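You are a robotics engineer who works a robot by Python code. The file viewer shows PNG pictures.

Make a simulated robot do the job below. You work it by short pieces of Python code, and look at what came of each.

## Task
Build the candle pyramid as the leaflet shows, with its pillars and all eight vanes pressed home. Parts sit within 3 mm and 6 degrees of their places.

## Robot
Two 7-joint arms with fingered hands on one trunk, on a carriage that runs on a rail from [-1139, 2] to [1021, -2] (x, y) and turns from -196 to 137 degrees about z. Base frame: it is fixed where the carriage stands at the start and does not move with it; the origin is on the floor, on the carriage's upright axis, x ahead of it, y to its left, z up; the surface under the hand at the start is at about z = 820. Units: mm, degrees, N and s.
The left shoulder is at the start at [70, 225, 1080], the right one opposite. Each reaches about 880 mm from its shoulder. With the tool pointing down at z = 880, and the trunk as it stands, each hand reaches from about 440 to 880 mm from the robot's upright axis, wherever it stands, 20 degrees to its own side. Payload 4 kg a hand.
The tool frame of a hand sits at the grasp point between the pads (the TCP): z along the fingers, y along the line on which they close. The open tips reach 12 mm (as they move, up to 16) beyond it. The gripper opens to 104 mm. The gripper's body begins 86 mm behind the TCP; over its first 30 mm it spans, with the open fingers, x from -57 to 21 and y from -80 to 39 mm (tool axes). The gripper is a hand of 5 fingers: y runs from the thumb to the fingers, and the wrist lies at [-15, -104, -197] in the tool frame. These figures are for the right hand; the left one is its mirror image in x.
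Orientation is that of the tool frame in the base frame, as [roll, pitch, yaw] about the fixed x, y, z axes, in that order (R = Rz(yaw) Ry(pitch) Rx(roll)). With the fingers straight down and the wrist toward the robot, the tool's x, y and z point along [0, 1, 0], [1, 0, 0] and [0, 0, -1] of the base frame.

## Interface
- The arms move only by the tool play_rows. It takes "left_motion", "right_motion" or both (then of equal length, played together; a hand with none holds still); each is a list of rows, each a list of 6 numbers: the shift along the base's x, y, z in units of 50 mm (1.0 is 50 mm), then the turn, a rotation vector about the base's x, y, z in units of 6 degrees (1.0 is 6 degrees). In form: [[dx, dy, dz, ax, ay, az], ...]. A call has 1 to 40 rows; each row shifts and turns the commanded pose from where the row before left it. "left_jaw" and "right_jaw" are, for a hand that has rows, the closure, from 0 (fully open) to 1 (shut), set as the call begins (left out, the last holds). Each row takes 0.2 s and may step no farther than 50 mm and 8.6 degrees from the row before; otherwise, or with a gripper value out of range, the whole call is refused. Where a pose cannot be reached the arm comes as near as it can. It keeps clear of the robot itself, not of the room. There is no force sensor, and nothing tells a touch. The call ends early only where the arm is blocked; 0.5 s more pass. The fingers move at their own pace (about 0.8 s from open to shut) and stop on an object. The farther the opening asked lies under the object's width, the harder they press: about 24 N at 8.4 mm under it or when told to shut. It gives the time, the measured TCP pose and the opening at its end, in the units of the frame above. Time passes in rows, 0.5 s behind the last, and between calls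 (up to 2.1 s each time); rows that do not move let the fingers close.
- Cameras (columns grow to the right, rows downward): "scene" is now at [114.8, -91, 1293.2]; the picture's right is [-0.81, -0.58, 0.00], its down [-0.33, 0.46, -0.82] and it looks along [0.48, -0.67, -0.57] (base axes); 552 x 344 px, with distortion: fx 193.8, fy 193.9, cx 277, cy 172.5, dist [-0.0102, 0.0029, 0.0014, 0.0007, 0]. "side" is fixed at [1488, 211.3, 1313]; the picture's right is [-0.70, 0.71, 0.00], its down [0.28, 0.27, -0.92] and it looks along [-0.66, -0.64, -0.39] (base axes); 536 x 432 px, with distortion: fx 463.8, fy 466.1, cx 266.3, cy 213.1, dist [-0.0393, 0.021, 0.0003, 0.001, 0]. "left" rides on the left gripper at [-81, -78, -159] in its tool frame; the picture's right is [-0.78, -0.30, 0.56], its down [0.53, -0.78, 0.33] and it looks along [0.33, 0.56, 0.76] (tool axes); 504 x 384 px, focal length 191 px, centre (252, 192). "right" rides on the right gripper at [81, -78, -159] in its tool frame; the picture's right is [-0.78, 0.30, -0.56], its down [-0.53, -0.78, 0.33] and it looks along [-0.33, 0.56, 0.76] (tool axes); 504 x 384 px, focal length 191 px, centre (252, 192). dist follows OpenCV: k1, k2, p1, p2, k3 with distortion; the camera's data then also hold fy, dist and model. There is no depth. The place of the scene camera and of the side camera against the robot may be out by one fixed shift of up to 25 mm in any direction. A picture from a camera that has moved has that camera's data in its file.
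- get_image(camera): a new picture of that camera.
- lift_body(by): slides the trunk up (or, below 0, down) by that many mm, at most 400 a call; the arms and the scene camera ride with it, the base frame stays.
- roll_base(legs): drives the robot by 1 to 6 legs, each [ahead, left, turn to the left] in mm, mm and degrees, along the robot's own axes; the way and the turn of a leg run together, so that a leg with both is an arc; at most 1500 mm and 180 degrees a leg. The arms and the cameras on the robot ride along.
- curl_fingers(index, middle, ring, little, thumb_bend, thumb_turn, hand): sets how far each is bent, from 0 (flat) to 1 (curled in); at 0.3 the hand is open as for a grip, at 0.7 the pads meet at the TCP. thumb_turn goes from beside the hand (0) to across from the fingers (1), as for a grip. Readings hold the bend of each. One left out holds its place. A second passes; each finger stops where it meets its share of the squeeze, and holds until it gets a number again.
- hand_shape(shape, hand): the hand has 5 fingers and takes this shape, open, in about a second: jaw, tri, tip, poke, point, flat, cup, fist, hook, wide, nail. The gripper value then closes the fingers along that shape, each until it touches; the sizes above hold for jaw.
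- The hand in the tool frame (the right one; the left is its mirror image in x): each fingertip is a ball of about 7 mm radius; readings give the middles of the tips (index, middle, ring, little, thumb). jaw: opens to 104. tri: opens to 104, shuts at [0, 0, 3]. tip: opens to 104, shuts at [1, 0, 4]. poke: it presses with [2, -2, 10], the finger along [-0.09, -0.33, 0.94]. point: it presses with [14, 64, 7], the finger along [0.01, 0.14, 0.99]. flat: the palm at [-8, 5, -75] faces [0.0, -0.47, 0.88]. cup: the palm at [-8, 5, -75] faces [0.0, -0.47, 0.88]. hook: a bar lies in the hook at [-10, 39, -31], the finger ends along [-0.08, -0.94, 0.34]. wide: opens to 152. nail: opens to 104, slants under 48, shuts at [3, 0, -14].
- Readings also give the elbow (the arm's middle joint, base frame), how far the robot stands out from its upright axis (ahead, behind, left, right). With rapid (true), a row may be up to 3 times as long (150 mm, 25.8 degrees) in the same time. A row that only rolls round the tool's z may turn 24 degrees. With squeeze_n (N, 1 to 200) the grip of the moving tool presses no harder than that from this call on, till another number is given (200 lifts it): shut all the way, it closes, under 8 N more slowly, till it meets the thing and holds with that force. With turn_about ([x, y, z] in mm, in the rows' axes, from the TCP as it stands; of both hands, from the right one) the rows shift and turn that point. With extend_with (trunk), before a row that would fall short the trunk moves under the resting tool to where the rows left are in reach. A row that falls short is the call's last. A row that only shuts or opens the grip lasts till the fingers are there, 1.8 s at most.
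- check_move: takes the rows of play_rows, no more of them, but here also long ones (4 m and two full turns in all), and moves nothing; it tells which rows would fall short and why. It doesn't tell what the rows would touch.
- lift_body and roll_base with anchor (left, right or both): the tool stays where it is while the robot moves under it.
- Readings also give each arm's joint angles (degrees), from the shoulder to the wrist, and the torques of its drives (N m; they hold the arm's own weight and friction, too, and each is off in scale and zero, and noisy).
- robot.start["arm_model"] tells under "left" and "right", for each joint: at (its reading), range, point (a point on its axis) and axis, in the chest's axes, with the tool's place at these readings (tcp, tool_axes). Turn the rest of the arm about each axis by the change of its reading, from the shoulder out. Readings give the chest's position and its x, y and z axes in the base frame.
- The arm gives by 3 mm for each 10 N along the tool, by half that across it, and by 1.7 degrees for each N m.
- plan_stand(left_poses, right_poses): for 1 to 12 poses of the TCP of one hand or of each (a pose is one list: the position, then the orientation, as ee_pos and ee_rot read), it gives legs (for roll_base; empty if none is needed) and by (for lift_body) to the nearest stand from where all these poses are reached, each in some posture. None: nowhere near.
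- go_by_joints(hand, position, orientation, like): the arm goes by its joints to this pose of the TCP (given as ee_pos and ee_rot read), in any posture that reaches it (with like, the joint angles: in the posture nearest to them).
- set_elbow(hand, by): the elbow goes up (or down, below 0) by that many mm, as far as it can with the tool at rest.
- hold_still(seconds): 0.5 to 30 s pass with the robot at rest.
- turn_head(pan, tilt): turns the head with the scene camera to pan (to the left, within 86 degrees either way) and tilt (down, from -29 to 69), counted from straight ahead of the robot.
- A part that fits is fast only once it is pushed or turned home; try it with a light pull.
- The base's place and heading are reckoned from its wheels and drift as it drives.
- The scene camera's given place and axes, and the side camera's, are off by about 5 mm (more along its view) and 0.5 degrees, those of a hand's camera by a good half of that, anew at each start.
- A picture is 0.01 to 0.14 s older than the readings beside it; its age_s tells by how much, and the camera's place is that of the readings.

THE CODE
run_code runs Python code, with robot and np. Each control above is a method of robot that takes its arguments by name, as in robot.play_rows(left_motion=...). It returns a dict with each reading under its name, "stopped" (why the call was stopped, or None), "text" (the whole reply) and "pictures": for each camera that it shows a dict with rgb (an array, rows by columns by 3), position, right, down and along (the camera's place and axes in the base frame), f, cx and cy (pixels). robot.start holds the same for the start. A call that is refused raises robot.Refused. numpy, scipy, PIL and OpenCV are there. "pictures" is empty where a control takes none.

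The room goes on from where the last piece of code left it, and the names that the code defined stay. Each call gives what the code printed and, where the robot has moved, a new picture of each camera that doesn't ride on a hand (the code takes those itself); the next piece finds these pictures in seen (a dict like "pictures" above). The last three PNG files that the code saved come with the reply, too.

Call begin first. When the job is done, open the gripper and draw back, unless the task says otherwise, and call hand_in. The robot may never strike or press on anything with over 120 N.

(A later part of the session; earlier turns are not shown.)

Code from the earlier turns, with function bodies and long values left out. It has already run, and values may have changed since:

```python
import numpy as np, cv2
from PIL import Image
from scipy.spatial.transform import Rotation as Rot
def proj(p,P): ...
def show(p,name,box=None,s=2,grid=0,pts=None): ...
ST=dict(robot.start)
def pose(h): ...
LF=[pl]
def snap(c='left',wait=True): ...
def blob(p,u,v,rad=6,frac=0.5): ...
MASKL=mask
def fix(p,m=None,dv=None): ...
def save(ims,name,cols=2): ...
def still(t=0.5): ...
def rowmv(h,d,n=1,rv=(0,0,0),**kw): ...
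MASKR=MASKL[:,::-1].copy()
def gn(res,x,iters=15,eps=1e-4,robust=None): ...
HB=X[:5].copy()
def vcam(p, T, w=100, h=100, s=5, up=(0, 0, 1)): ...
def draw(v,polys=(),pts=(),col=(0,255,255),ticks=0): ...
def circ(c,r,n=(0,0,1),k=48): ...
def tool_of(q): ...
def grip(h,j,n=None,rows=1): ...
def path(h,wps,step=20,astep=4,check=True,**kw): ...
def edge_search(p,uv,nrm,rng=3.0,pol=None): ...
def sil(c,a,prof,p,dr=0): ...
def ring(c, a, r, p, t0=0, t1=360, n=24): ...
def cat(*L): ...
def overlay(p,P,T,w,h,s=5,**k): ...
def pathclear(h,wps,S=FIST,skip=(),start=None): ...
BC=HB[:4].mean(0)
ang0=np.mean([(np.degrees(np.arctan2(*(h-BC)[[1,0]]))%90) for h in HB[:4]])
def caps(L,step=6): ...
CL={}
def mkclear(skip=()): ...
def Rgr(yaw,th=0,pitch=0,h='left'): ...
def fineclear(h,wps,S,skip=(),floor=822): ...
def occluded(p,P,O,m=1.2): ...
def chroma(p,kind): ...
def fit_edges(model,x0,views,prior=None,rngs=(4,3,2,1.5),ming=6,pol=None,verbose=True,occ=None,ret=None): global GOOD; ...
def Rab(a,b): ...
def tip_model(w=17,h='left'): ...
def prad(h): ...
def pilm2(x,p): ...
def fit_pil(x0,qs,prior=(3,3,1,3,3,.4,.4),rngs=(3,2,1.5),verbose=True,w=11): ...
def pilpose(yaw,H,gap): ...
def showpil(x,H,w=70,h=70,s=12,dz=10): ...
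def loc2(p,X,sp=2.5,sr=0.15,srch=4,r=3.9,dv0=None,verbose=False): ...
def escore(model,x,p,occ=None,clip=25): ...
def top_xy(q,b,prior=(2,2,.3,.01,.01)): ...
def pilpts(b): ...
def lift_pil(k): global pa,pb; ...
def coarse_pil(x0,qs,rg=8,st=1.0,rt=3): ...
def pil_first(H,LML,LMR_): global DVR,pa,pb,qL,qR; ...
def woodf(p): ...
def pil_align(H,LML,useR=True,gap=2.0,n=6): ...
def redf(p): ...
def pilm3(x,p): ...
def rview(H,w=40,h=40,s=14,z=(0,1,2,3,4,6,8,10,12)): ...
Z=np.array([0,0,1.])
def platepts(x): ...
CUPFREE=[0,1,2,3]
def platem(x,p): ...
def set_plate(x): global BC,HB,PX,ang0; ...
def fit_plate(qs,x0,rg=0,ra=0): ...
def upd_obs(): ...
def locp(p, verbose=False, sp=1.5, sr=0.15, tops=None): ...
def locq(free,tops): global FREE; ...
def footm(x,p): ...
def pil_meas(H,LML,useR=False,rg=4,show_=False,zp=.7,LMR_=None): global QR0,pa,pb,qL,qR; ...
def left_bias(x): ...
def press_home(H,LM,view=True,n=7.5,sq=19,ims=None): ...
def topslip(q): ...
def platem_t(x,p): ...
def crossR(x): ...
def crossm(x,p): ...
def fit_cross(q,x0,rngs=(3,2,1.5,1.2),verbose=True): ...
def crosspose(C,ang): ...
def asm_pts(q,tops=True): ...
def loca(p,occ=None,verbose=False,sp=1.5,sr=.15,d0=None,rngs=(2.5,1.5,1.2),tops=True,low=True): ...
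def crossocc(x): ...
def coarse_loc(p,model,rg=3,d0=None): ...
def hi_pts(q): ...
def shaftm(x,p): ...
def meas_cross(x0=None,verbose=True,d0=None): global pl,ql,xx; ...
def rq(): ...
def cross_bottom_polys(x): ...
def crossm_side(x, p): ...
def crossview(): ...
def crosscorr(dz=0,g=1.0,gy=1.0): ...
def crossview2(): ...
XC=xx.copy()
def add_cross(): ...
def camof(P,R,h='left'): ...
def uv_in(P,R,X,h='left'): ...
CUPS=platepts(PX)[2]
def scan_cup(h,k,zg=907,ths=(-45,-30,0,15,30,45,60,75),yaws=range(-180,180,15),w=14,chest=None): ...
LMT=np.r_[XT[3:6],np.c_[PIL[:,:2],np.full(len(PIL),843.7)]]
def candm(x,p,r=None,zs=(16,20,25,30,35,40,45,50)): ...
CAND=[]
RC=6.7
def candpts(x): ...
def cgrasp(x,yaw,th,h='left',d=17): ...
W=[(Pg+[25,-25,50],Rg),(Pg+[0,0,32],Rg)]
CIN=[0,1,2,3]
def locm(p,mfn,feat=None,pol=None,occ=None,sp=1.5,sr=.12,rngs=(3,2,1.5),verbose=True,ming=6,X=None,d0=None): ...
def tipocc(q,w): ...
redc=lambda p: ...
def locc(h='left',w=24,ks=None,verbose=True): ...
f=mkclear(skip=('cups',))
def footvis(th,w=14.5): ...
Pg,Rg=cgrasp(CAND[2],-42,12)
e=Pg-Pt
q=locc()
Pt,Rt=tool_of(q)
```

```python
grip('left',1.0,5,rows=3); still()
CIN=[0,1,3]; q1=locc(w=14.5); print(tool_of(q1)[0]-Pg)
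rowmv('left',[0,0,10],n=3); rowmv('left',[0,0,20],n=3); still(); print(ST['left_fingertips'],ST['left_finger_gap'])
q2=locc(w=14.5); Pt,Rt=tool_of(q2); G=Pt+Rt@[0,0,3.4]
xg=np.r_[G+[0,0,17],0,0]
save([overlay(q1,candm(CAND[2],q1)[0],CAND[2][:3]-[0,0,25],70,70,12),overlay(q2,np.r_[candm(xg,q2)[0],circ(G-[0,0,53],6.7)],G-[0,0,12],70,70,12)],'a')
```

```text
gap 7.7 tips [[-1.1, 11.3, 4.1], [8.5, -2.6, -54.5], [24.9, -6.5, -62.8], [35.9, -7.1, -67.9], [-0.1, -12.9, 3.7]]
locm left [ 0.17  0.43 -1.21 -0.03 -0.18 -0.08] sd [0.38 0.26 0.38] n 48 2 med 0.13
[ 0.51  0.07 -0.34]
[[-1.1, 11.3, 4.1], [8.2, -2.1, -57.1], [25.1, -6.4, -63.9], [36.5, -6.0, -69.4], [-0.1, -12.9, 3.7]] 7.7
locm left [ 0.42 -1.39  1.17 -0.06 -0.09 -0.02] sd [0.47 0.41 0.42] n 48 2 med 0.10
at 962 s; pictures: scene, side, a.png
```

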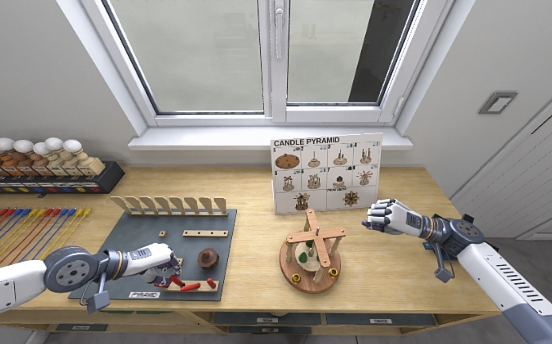

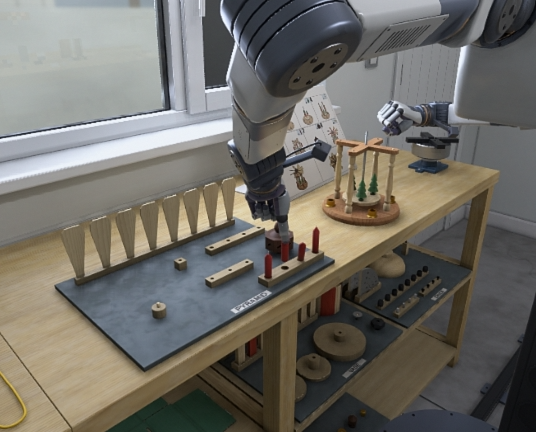

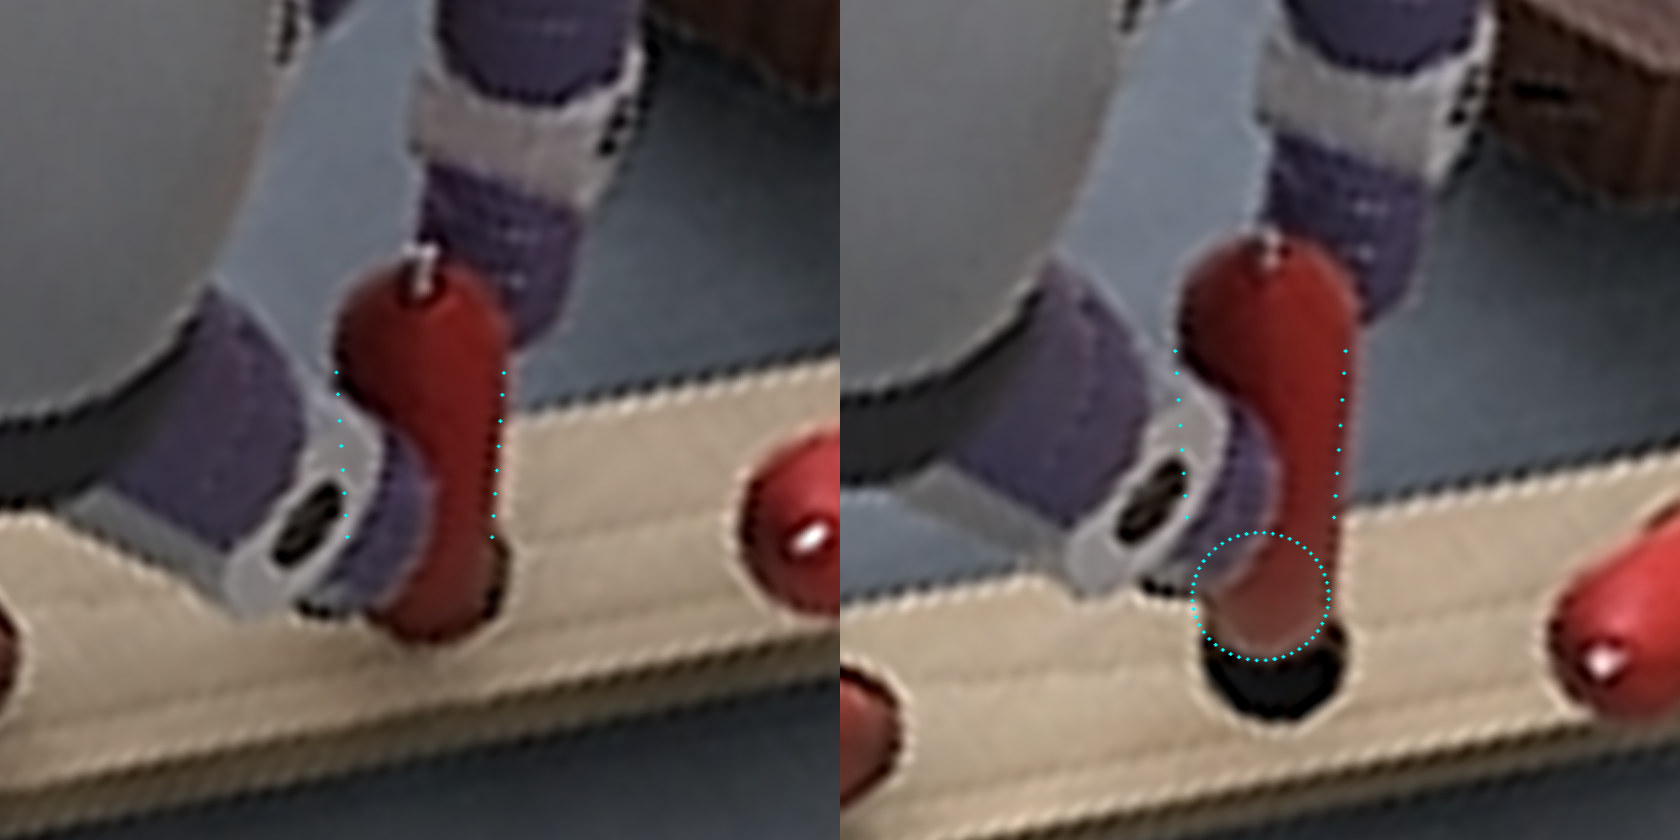

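```python
CL.pop('c2',None)
def cand_in(q,c0,a0,verbose=True,w=14.5):
    # candle in the tool frame: c0 = point 17 below wax top, a0 = up axis
    Pt,Rt=tool_of(q); h=q['cam']; u=np.cross(a0,[0,1,0]); u/=np.linalg.norm(u); v=np.cross(a0,u)
    def ca(x): a=a0+np.radians(x[3])*u+np.radians(x[4])*v; return c0+x[:3],a/np.linalg.norm(a)
    def m(x,p):
        c,a=ca(x); c=Pt+Rt@c; a=Rt@a
        return cat(sil(c,a,[(z,RC) for z in(4,0,-5,-10,-16,-22,-28,-34,-40,-45)],p),ring(c+a*7,a,RC,p,120,240,7),ring(c-a*(LF),a,RC,p,-70,70,8))
    x=fit_edges(m,np.zeros(5),[redc(q)],prior=(.6,.4,.5,.8,.8),pol=(-1,0,0),rngs=(2.5,1.5,1.2),occ=tipocc(q,w)[:len(caps([[(0,-w-1,2.5,8.3),(2,-24.6-.85*(w-12),-17.4,9),(5,-33-.45*(w-12),-51,11.5)]]))],verbose=verbose)
    c,a=ca(x); return c,a,m(x,q)[0][GOOD[0]]
LF=51
Pt,Rt=tool_of(q1); ci0=Rt.T@(CAND[2][:3]-[0,0,17]-Pt); ai0=Rt.T@Z; print(ci0,ai0)
ci,ai,U=cand_in(q2,ci0,ai0); print(ci,ai)
def cpose(cup,yaw,th,gap,h='left'):
    R=Rgr(yaw,th,0,h); R=Rab(R@ai,Z)@R; return cup+[0,0,53+gap]-R@ci,R
Ph,Rh=cpose(CUPS[3],-41,12,14)
W=[([885,-345,975],pose('left')[1]),([760,-440,975],Rh),([620,-510,950],Rh),(Ph+[15,-12,5],Rh),(Ph,Rh)]
def with_candle(S): return np.r_[S,[np.r_[ci-ai*t,6.7] for t in range(-10,48,3)]]
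print(fineclear('left',W,with_candle(tip_model(14.5))),pathclear('left',W,skip=('cross','plate','P0','P3','disc')))
Image.fromarray(overlay(q2,U,Pt+[0,0,15],70,70,12)).save('b.png')
```

```text
[-0.4   0.44  3.14] [-0.21 -0.01 -0.98]
fit [-0.41 -0.8   0.41  0.69 -1.77] sd [0.25 0.28 0.48 0.25 0.29] ['27/35 med 0.11']
[-0.81 -0.36  3.54] [-0.2   0.02 -0.98]
((12.8, 'hub', [8.0, -1.0, 50.0]), [816.0, -398.0, 975.0]) (29.4, 'candles', 1, array([ 888., -336.,  937.]))
at 962 s; pictures: b.png
```

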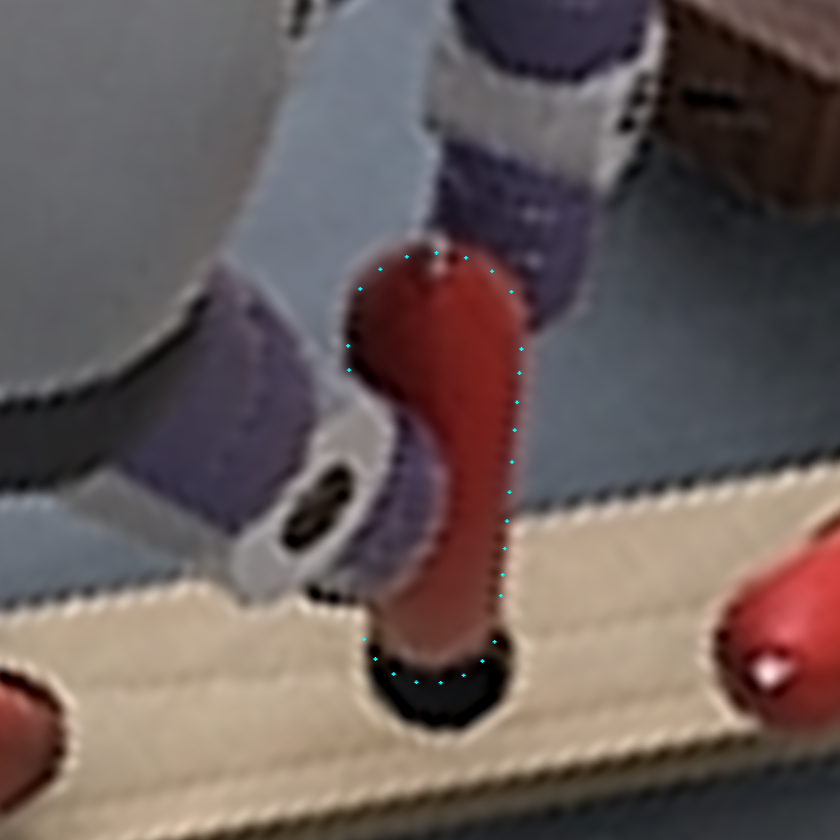

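```python
path('left',[([888,-336,975],pose('left')[1]),([870,-420,985],Rh)],step=15); still()
q3=fix(snap()); Pt,Rt=tool_of(q3)
ci,ai,U=cand_in(q3,ci0,ai0); print(ci,ai)
save([overlay(q3,U,Pt+Rt@ci-[0,0,15],60,60,14),vcam(q3,Pt+Rt@ci-[0,0,15],60,60,14)['rgb']],'a')
```

```text
left at [ 868.  -420.8  984.3] err [-2.  -0.8 -0.7] q [27.4, 79.4, -49.8, 118.2, 89.4, -38.7, -11.1] elbow [1152.1, -113.8, 1257.6] tips [[-1.1, 11.3, 4.1], [8.2, -2.1, -57.1], [-0.1, -12.9, 3.7]]
fit [-0.05 -0.65  0.54 -0.06  0.55] sd [0.26 0.28 0.49 0.23 0.28] ['26/35 med 0.09']
[-0.45 -0.21  3.67] [-0.21 -0.02 -0.98]
at 965 s; pictures: scene, side, a.png
```

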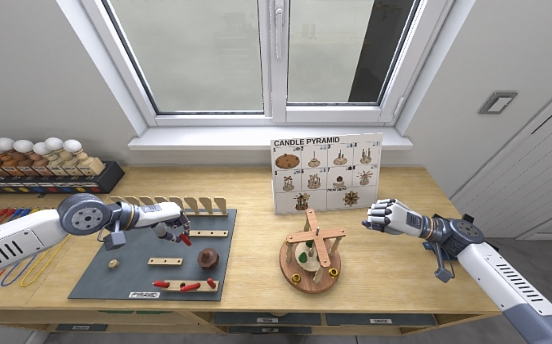

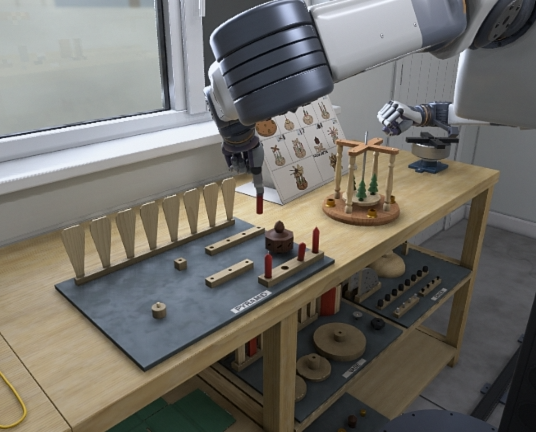

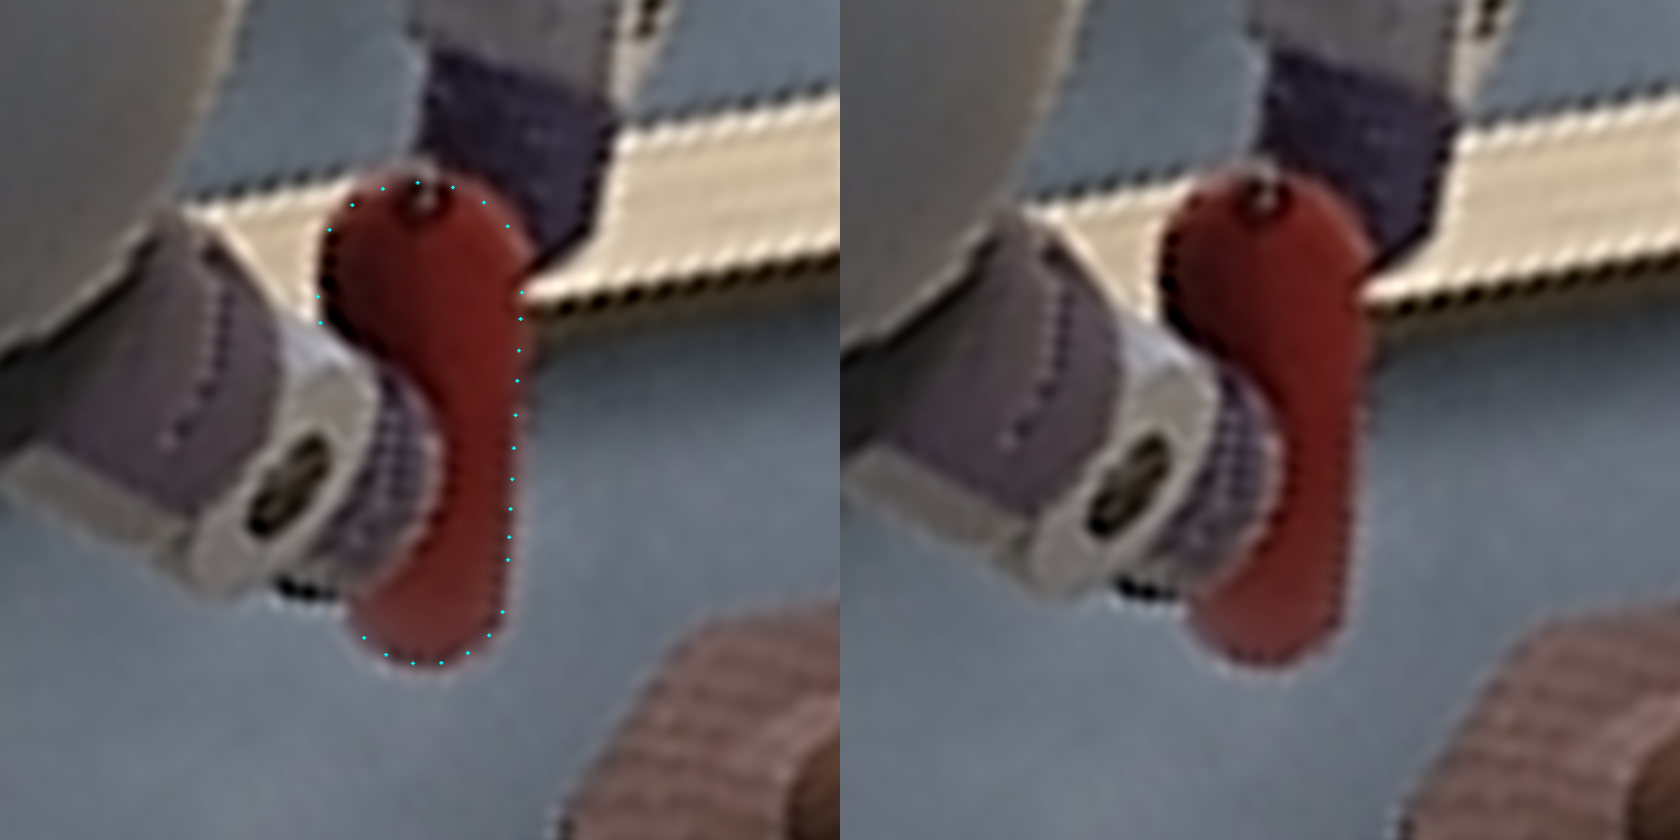

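```python
Ph,Rh=cpose(CUPS[3],-41,12,14)
W=[([760,-470,985],Rh),([620,-510,950],Rh),(Ph+[15,-12,5],Rh),(Ph,Rh)]
print(fineclear('left',W,with_candle(tip_model(14.5))))
path('left',W,step=22); still()
def asm2(q):
    L=[platem(PX,q)]
    for k in range(4): L.append(sil(HB[k],Z,[(z,prad(z)) for z in(57,75,95,119)],q))
    x=np.r_[XC[:2]-XC0+BC[:2],999.5,0,0,ang0]
    if q['position'][2]>1030: L.append(crossm(x,q))
    return cat(*L)
XC0=BC[:2].copy(); XC=np.r_[491.5,-416.8,999.5,0,0,ang0]
def asm_occ(q,P):
    O=crossocc(np.r_[BC[:2],999.5,0,0,ang0]); lo=P[:,2]<985
    return occluded(q,P,O,0.5)&lo
def locA(h='left',w=14.5,held=True,verbose=True,d0=None,p=None,sp=2.0):
    p=snap(h) if p is None else p; q0=fix(p,dv=d0); occ=tipocc(q0,w)
    if held: Pt,Rt=tool_of(q0); occ=np.r_[occ,[np.r_[Pt+Rt@(ci-ai*t),6.8] for t in range(-10,48,2)]]
    def m(q):
        P,Po,Pt=asm2(q); k=~asm_occ(q,P); return P[k],Po[k],Pt[k]
    return locm(p,m,None,None,occ,sp=sp,sr=.15,rngs=(3,2,1.5,1.2),verbose=verbose,ming=8,d0=d0)
def foot_err(q,k):
    Pt,Rt=tool_of(q); ft=Pt+Rt@(ci-53*ai); a=Rt@ai; e=ft-CUPS[k]
    print('foot rel cup',e,'lean',np.degrees(a[:2])); return e,a
def cupview(q,k):
    Pt,Rt=tool_of(q); c=Pt+Rt@ci; a=Rt@ai
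    v=vcam(q,CUPS[k]+[0,0,10],60,60,14)
    t=np.linspace(0,6.3,40)[:,None]; u=np.cross(a,[0,1,0]); u/=np.linalg.norm(u); w=np.cross(a,u)
    return draw(v,[circ(CUPS[k],7.13),c-a*51+6.7*(np.cos(t)*u+np.sin(t)*w)])
q=locA(); foot_err(q,3)
save([overlay(q,q['used'],np.r_[BC[:2],900]+[30,-10,0],260,260,3.4),cupview(q,3)],'a')
```

```text
((14.9, 'cups', [9.0, 1.0, 50.0]), [563.0, -470.0, 929.0])
left at [ 560.7 -469.   924.9] err [ 1.95 -1.64 -3.09] q [39.5, 25.2, -64.0, 104.0, 40.9, -61.2, 28.6] elbow [949.6, -276.0, 1080.3] tips [[-0.5, 12.3, 3.9], [8.2, -2.1, -57.1], [-0.5, -11.8, 3.4]]
locm left [ 0.07  1.46 -1.73  0.11  0.28  0.08] sd [0.1  0.08 0.08] n 138 0 med 0.18
foot rel cup [ 0.91 -0.24 10.88] lean [0.35 0.15]
at 970 s; pictures: scene, side, a.png
```

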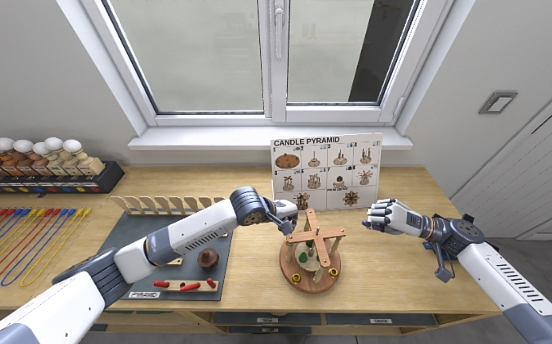

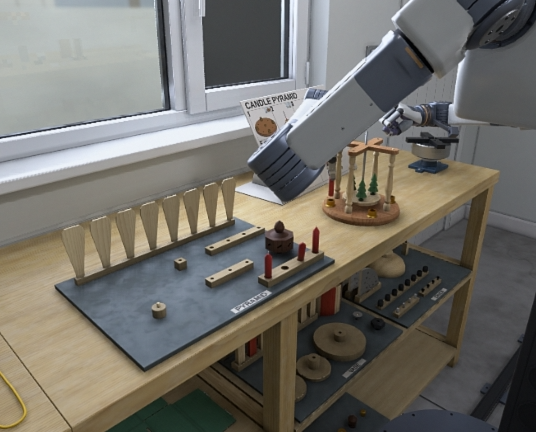

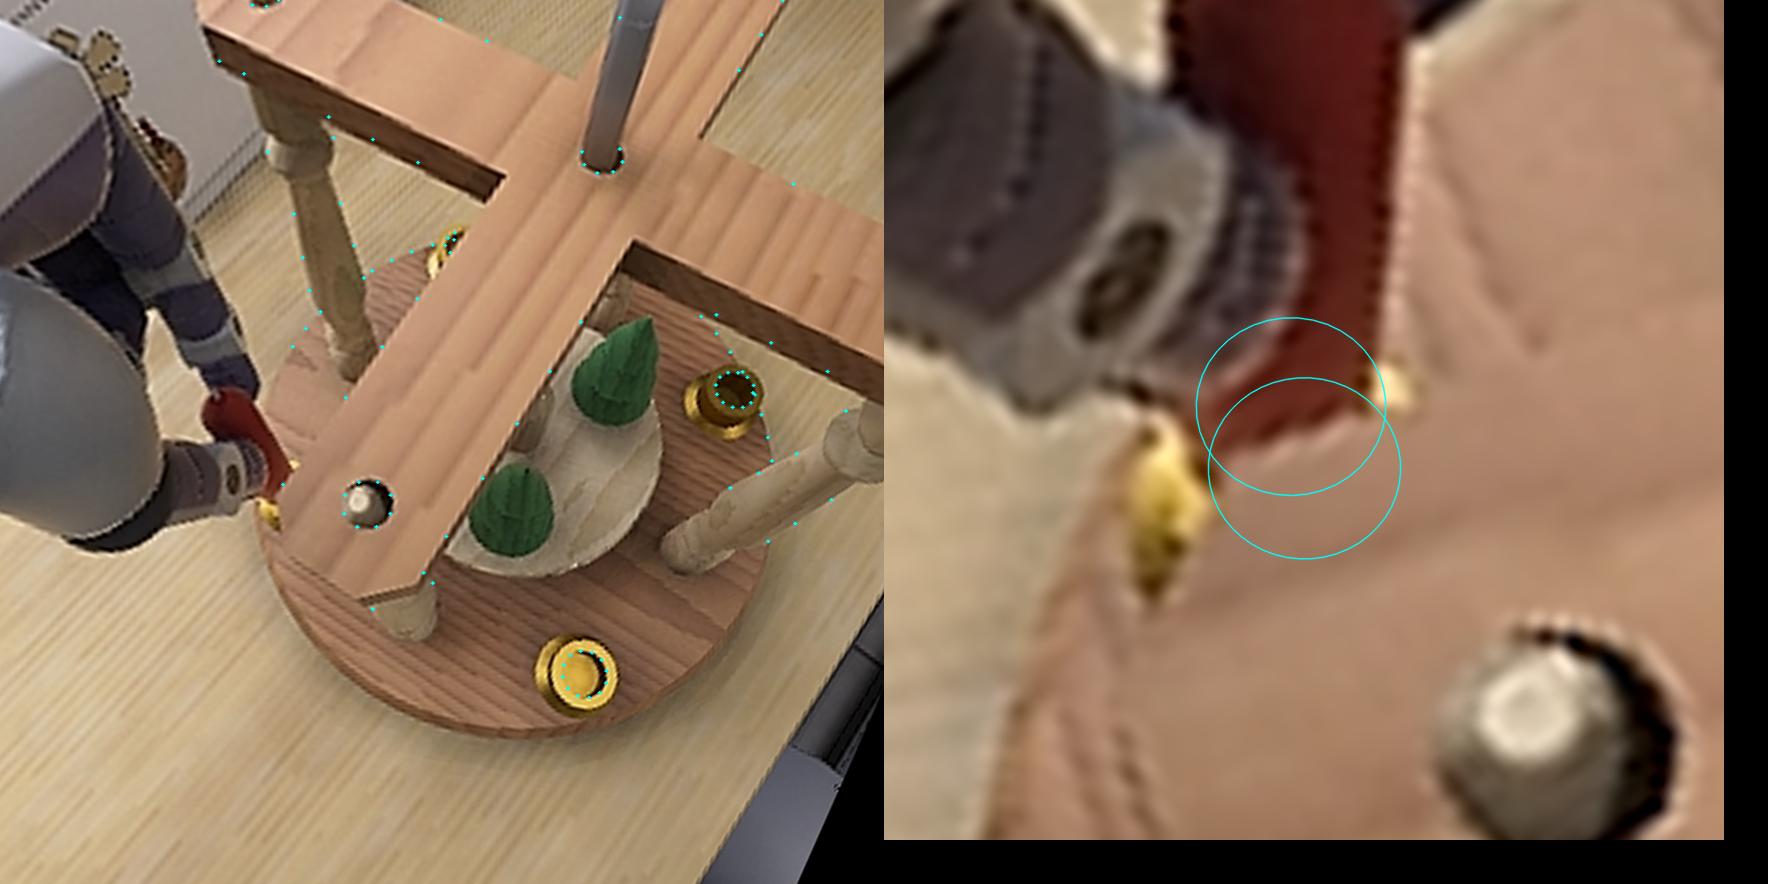

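```python
Ph,Rh=cpose(CUPS[3],-57,12,12)
print(fineclear('left',[(Ph,Rh),(Ph-[0,0,26],Rh)],tip_model(14.5)),fineclear('left',[(Ph,Rh),(Ph-[0,0,26],Rh)],tip_model(21)))
path('left',[(Ph,Rh)],step=10,astep=3); still()
def asm2(q,cross=False):
    c,hs,cs=platepts(PX)
    L=[ring(cs[k],Z,7.13,q,0,330,12) for k in CUPFREE]+[ring(c-[0,0,1],Z,97.83,q,100,260,30)]
    for k in range(4): L.append(sil(HB[k],Z,[(z,prad(z)) for z in(57,75,95,119)],q))
    if cross and q['position'][2]>1030: L.append(crossm(np.r_[XC[:2]-XC0+BC[:2],999.5,0,0,ang0],q))
    return cat(*L)
print(CUPFREE)
q=locA(); ci_,ai_,U=cand_in(q,ci,ai); print(ci_,ai_,ST['left_fingertips']); foot_err(q,3)
save([overlay(q,np.r_[q['used'],U],np.r_[BC[:2],880]+[30,-10,0],220,220,4.5),cupview(q,3)],'a')
```

```text
((8.7, 'cross', [-9.0, 31.0, -70.0]), [558.0, -468.0, 926.0]) ((7.8, 'cross', [-9.0, 32.0, -70.0]), [558.0, -468.0, 926.0])
left at [ 557.9 -465.4  927.1] err [-0.55  2.12  1.11] q [44.5, 24.9, -66.4, 98.6, 57.3, -59.2, 7.8] elbow [946.2, -300.8, 1100.9] tips [[-0.5, 12.3, 3.9], [8.2, -2.1, -57.1], [0.4, -13.8, 3.3]]
[0, 1, 2, 3]
locm left [-1.71  1.47 -0.06  0.03  0.02  0.16] sd [0.33 0.28 0.4 ] n 77 0 med 0.13
fit [-0.1   0.25 -0.07 -0.55 -1.76] sd [0.22 0.24 0.41 0.24 0.3 ] ['27/35 med 0.12']
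[-0.55  0.03  3.6 ] [-0.22  0.01 -0.98] [[-0.5, 12.3, 3.9], [8.2, -2.1, -57.1], [25.8, -5.1, -64.0], [36.5, -6.0, -69.4], [0.4, -13.8, 3.3]]
foot rel cup [-1.52  3.55 13.03] lean [-0.45  0.08]
at 972 s; pictures: scene, side, a.png
```

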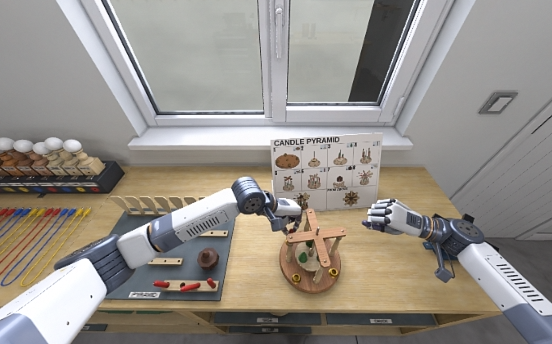

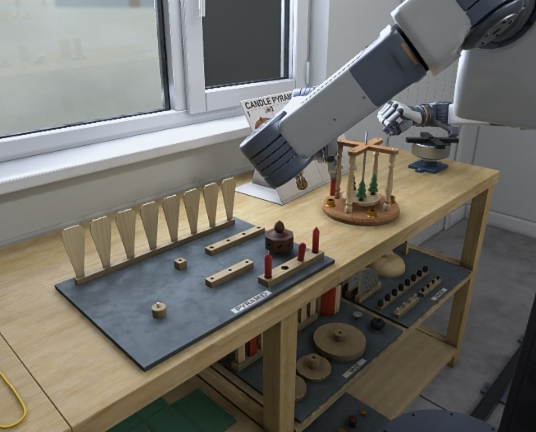

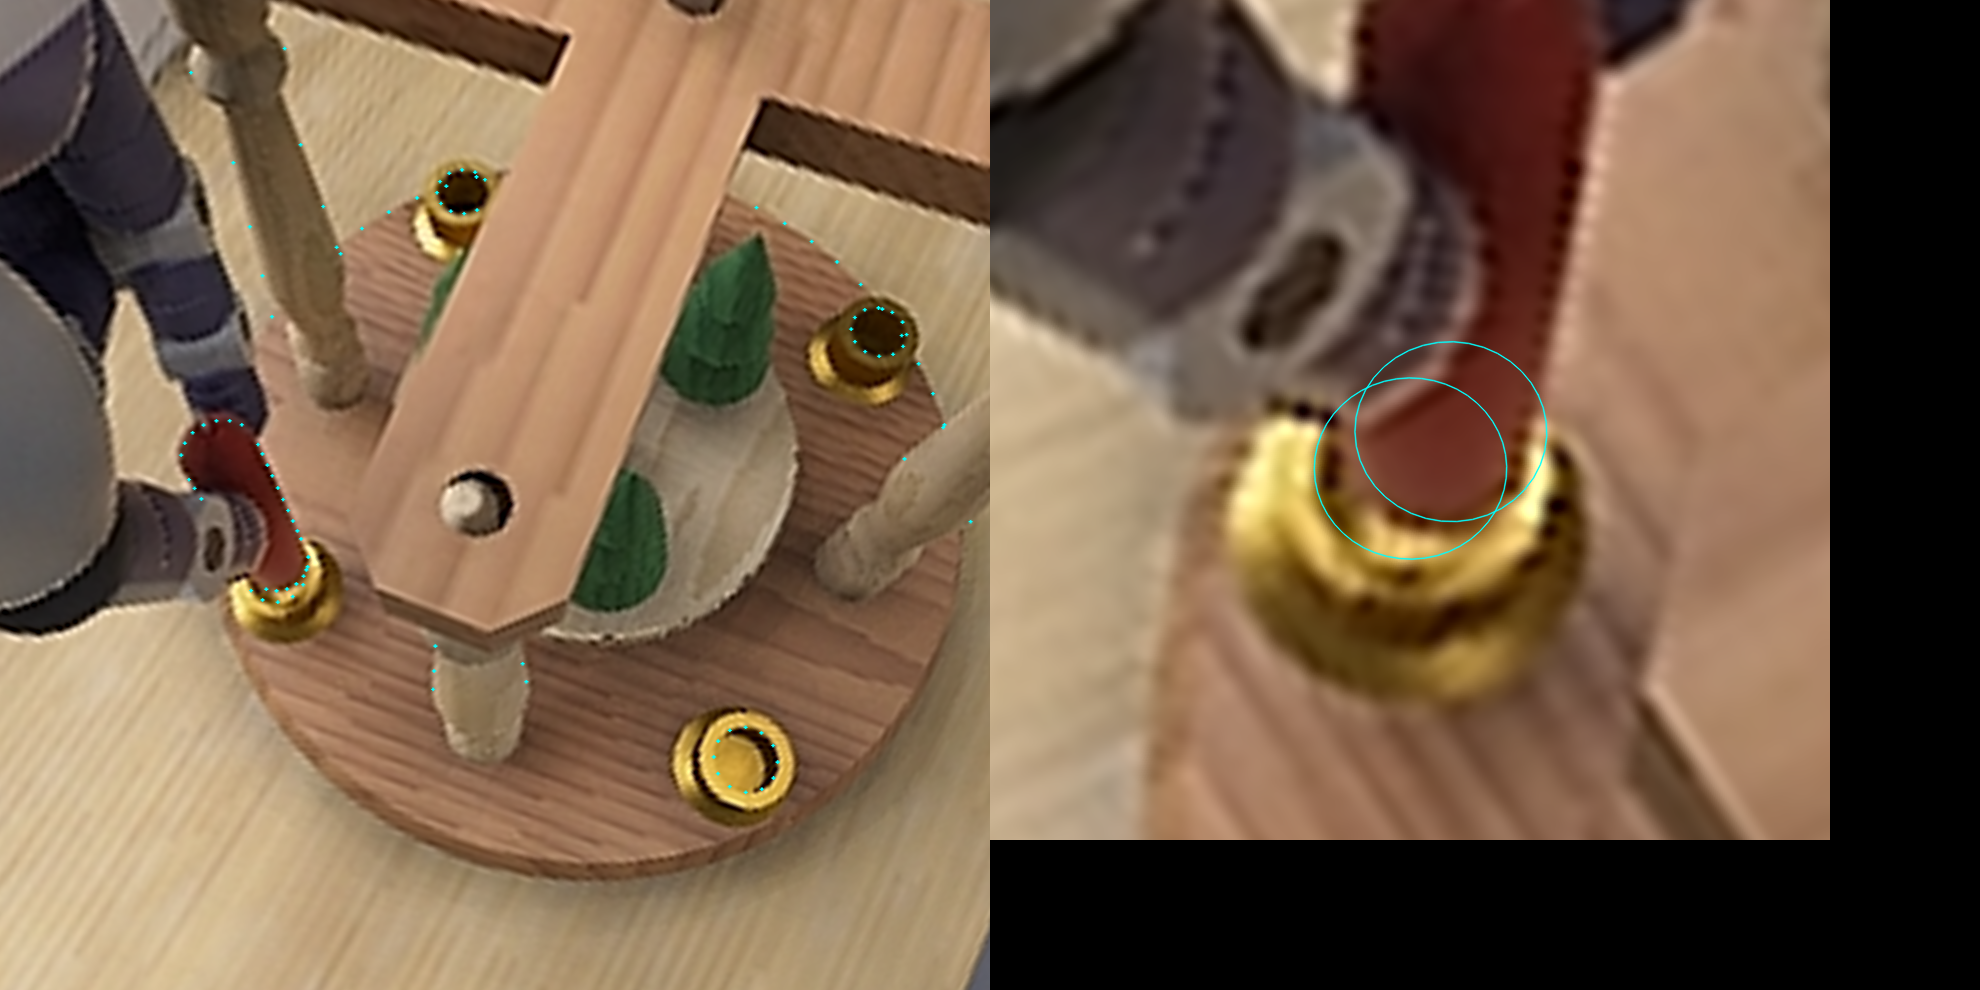

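```python
ci,ai=(ci+ci_)/2,(ai+ai_)/np.linalg.norm(ai+ai_)
e,a=foot_err(q,3)
rowmv('left',np.r_[-e[:2],-(e[2]-2.5)],n=4); still()
def cmeas(k,h='left',upd_=True):
    global q,ci,ai,U
    q=locA(h,d0=q['dv'] if q['cam']==h else None); ci_,ai_,U=cand_in(q,ci,ai,verbose=False); print('in hand',ci_,ai_,'foot',ci_-53*ai_,[ST[h+'_fingertips'][i] for i in(0,4)])
    if upd_: ci,ai=ci_,ai_
    return foot_err(q,k)
e,a=cmeas(3)
save([vcam(q,CUPS[3]+[0,0,10],60,60,14)['rgb'],cupview(q,3)],'a')
```

```text
foot rel cup [-0.83  3.74 13.09] lean [-1.34 -0.17]
locm left [-1.34  1.65  0.01 -0.06  0.06  0.11] sd [0.31 0.25 0.38] n 80 0 med 0.15
in hand [-0.89  0.11  3.64] [-0.2   0.02 -0.98] foot [ 9.97 -0.99 55.51] [[-0.5, 12.3, 3.9], [0.0, -13.1, 2.8]]
foot rel cup [0.57 0.79 3.81] lean [-2.12 -1.35]
at 973 s; pictures: scene, side, a.png
```

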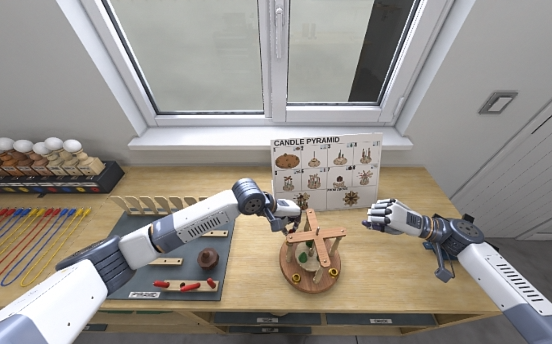

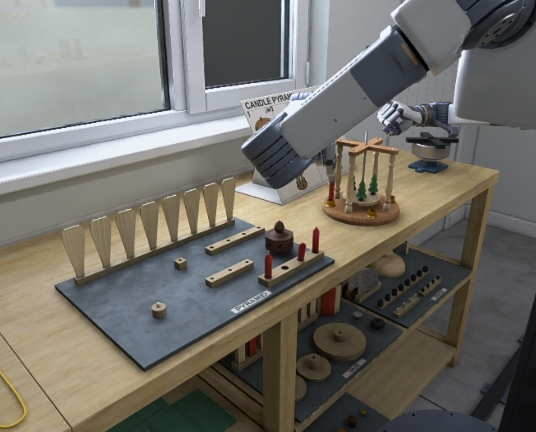

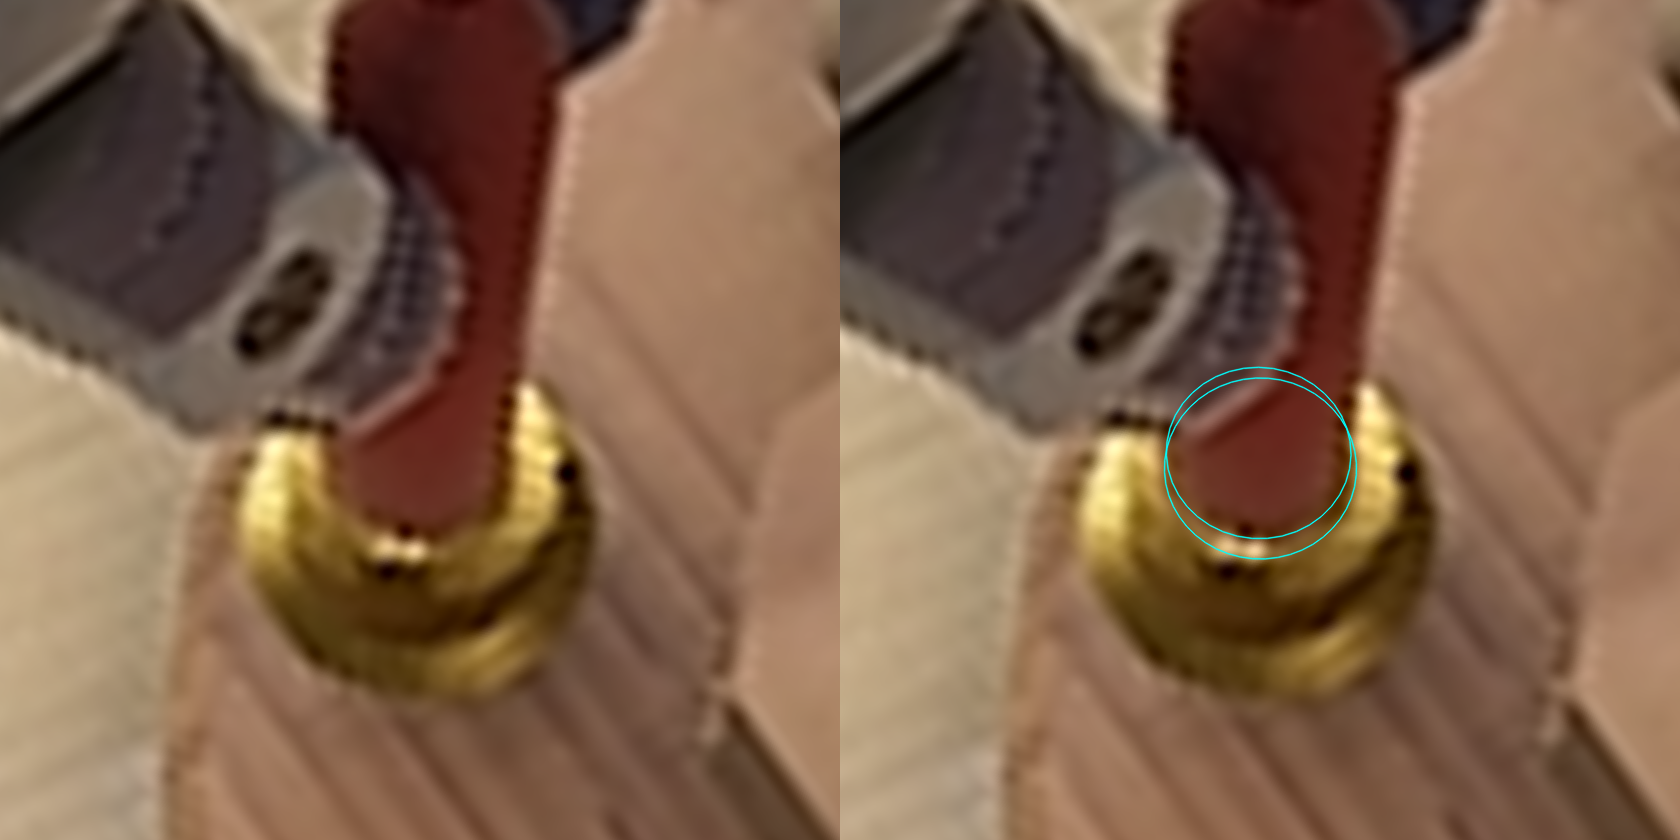

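```python
rowmv('left',[-0.3,-0.45,-2],n=2); rowmv('left',[0,0,-6],n=4); still()
e,a=cmeas(3,upd_=False)
save([vcam(q,CUPS[3]+[0,0,10],60,60,14)['rgb'],cupview(q,3)],'a')
```

```text
locm left [-1.49  0.19 -0.65 -0.02 -0.02  0.21] sd [0.29 0.24 0.39] n 72 0 med 0.13
in hand [-0.84  0.11  3.65] [-0.2   0.03 -0.98] foot [ 9.58 -1.3  55.59] [[-0.5, 12.3, 3.9], [-0.1, -13.4, 2.0]]
foot rel cup [ 0.88  0.06 -4.82] lean [-2.1  -1.34]
at 976 s; pictures: scene, side, a.png
```

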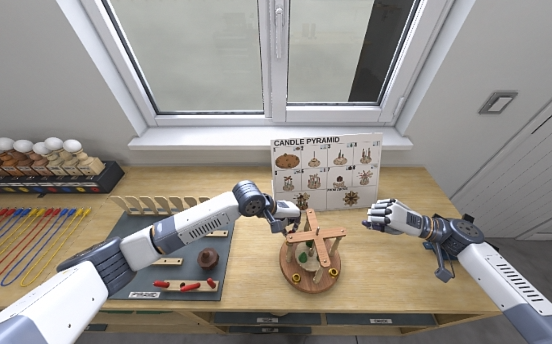

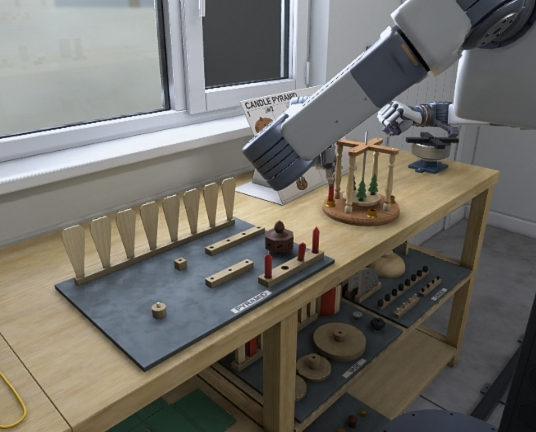

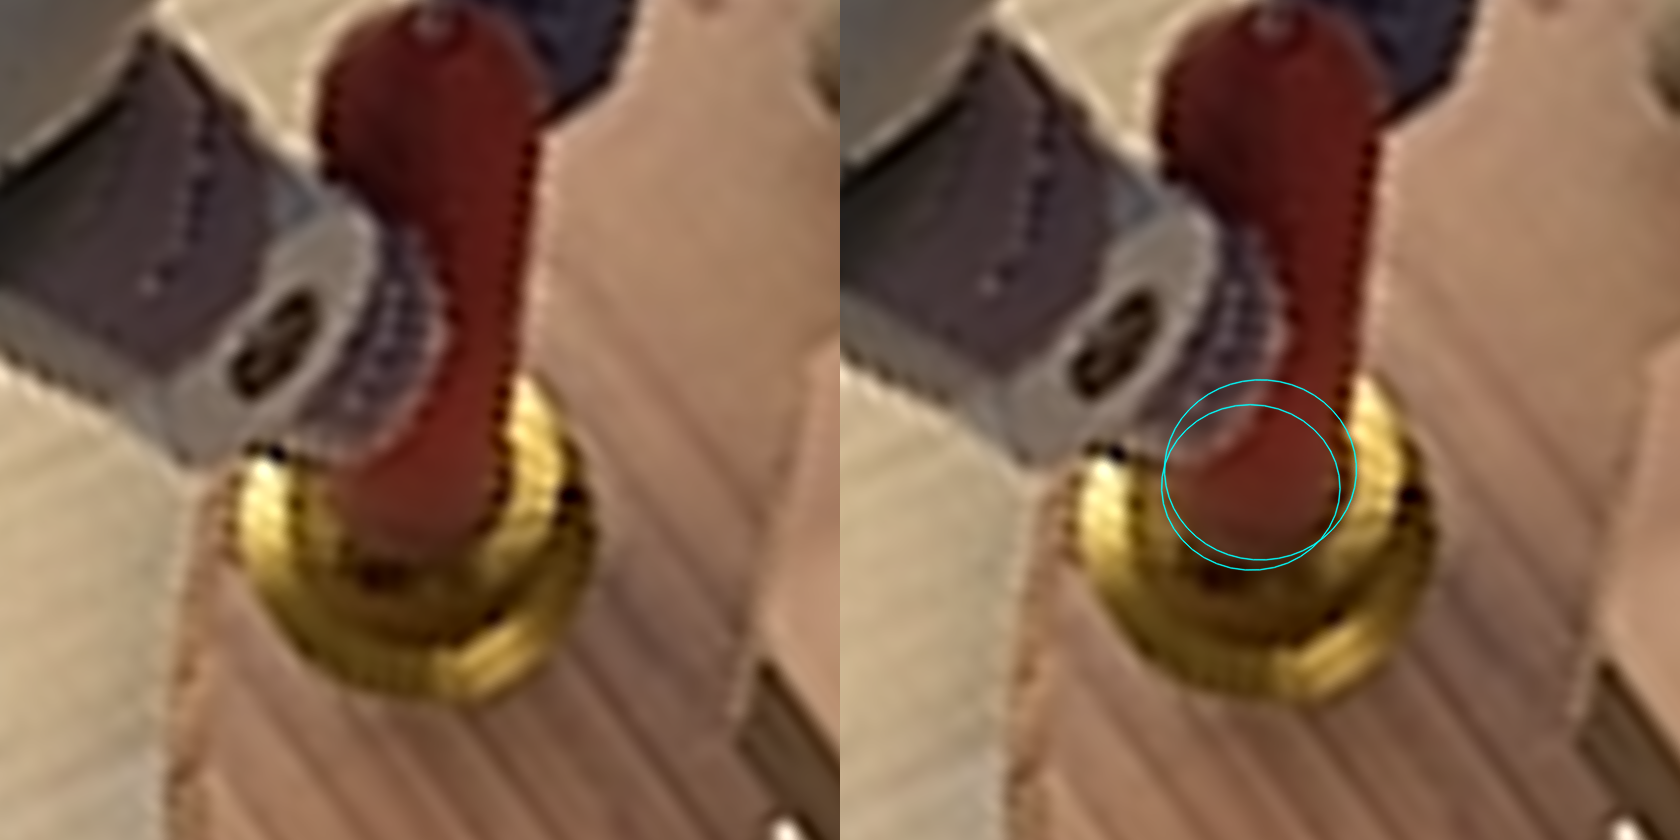

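```python
for i in range(3):
    z0=pose('left')[0]; rowmv('left',[0,0,-3.5],n=3); still(); print('moved',pose('left')[0]-z0)
    e,a=cmeas(3,upd_=False)
    if e[2]<-13.5 or pose('left')[0][2]-z0[2]>-2: break
save([vcam(q,CUPS[3]+[0,0,15],70,70,12)['rgb'],cupview(q,3)],'a')
```

```text
moved [ 0.3 -0.7 -2.7]
locm left [-2.89  1.5  -2.22 -0.03 -0.07  0.15] sd [0.29 0.26 0.36] n 73 0 med 0.14
in hand [-0.86  0.14  3.7 ] [-0.21  0.01 -0.98] foot [10.35 -0.39 55.5 ] [[-0.5, 12.3, 3.9], [-0.1, -13.4, 2.0]]
foot rel cup [ 0.91  0.05 -8.54] lean [-2.13 -1.37]
moved [-0.5  0.3 -4.6]
locm left [-0.55  0.45 -0.6  -0.11 -0.01  0.11] sd [0.28 0.23 0.39] n 65 0 med 0.11
in hand [-0.23 -0.02  3.5 ] [-0.2   0.02 -0.98] foot [10.19 -0.95 55.46] [[-0.5, 12.3, 3.9], [0.6, -13.3, 2.7]]
foot rel cup [  0.68  -0.03 -11.79] lean [-2.1  -1.35]
moved [ 0.8  0.6 -1.9]
locm left [-1.48  0.46 -0.42 -0.03 -0.06  0.18] sd [0.26 0.22 0.34] n 70 0 med 0.12
in hand [-0.72  0.27  3.42] [-0.2   0.01 -0.98] foot [ 9.98 -0.29 55.32] [[-1.7, 10.4, 3.9], [-0.4, -13.0, 3.2]]
foot rel cup [  0.59  -0.19 -14.86] lean [-2.07 -1.33]
at 980 s; pictures: scene, side, a.png
```

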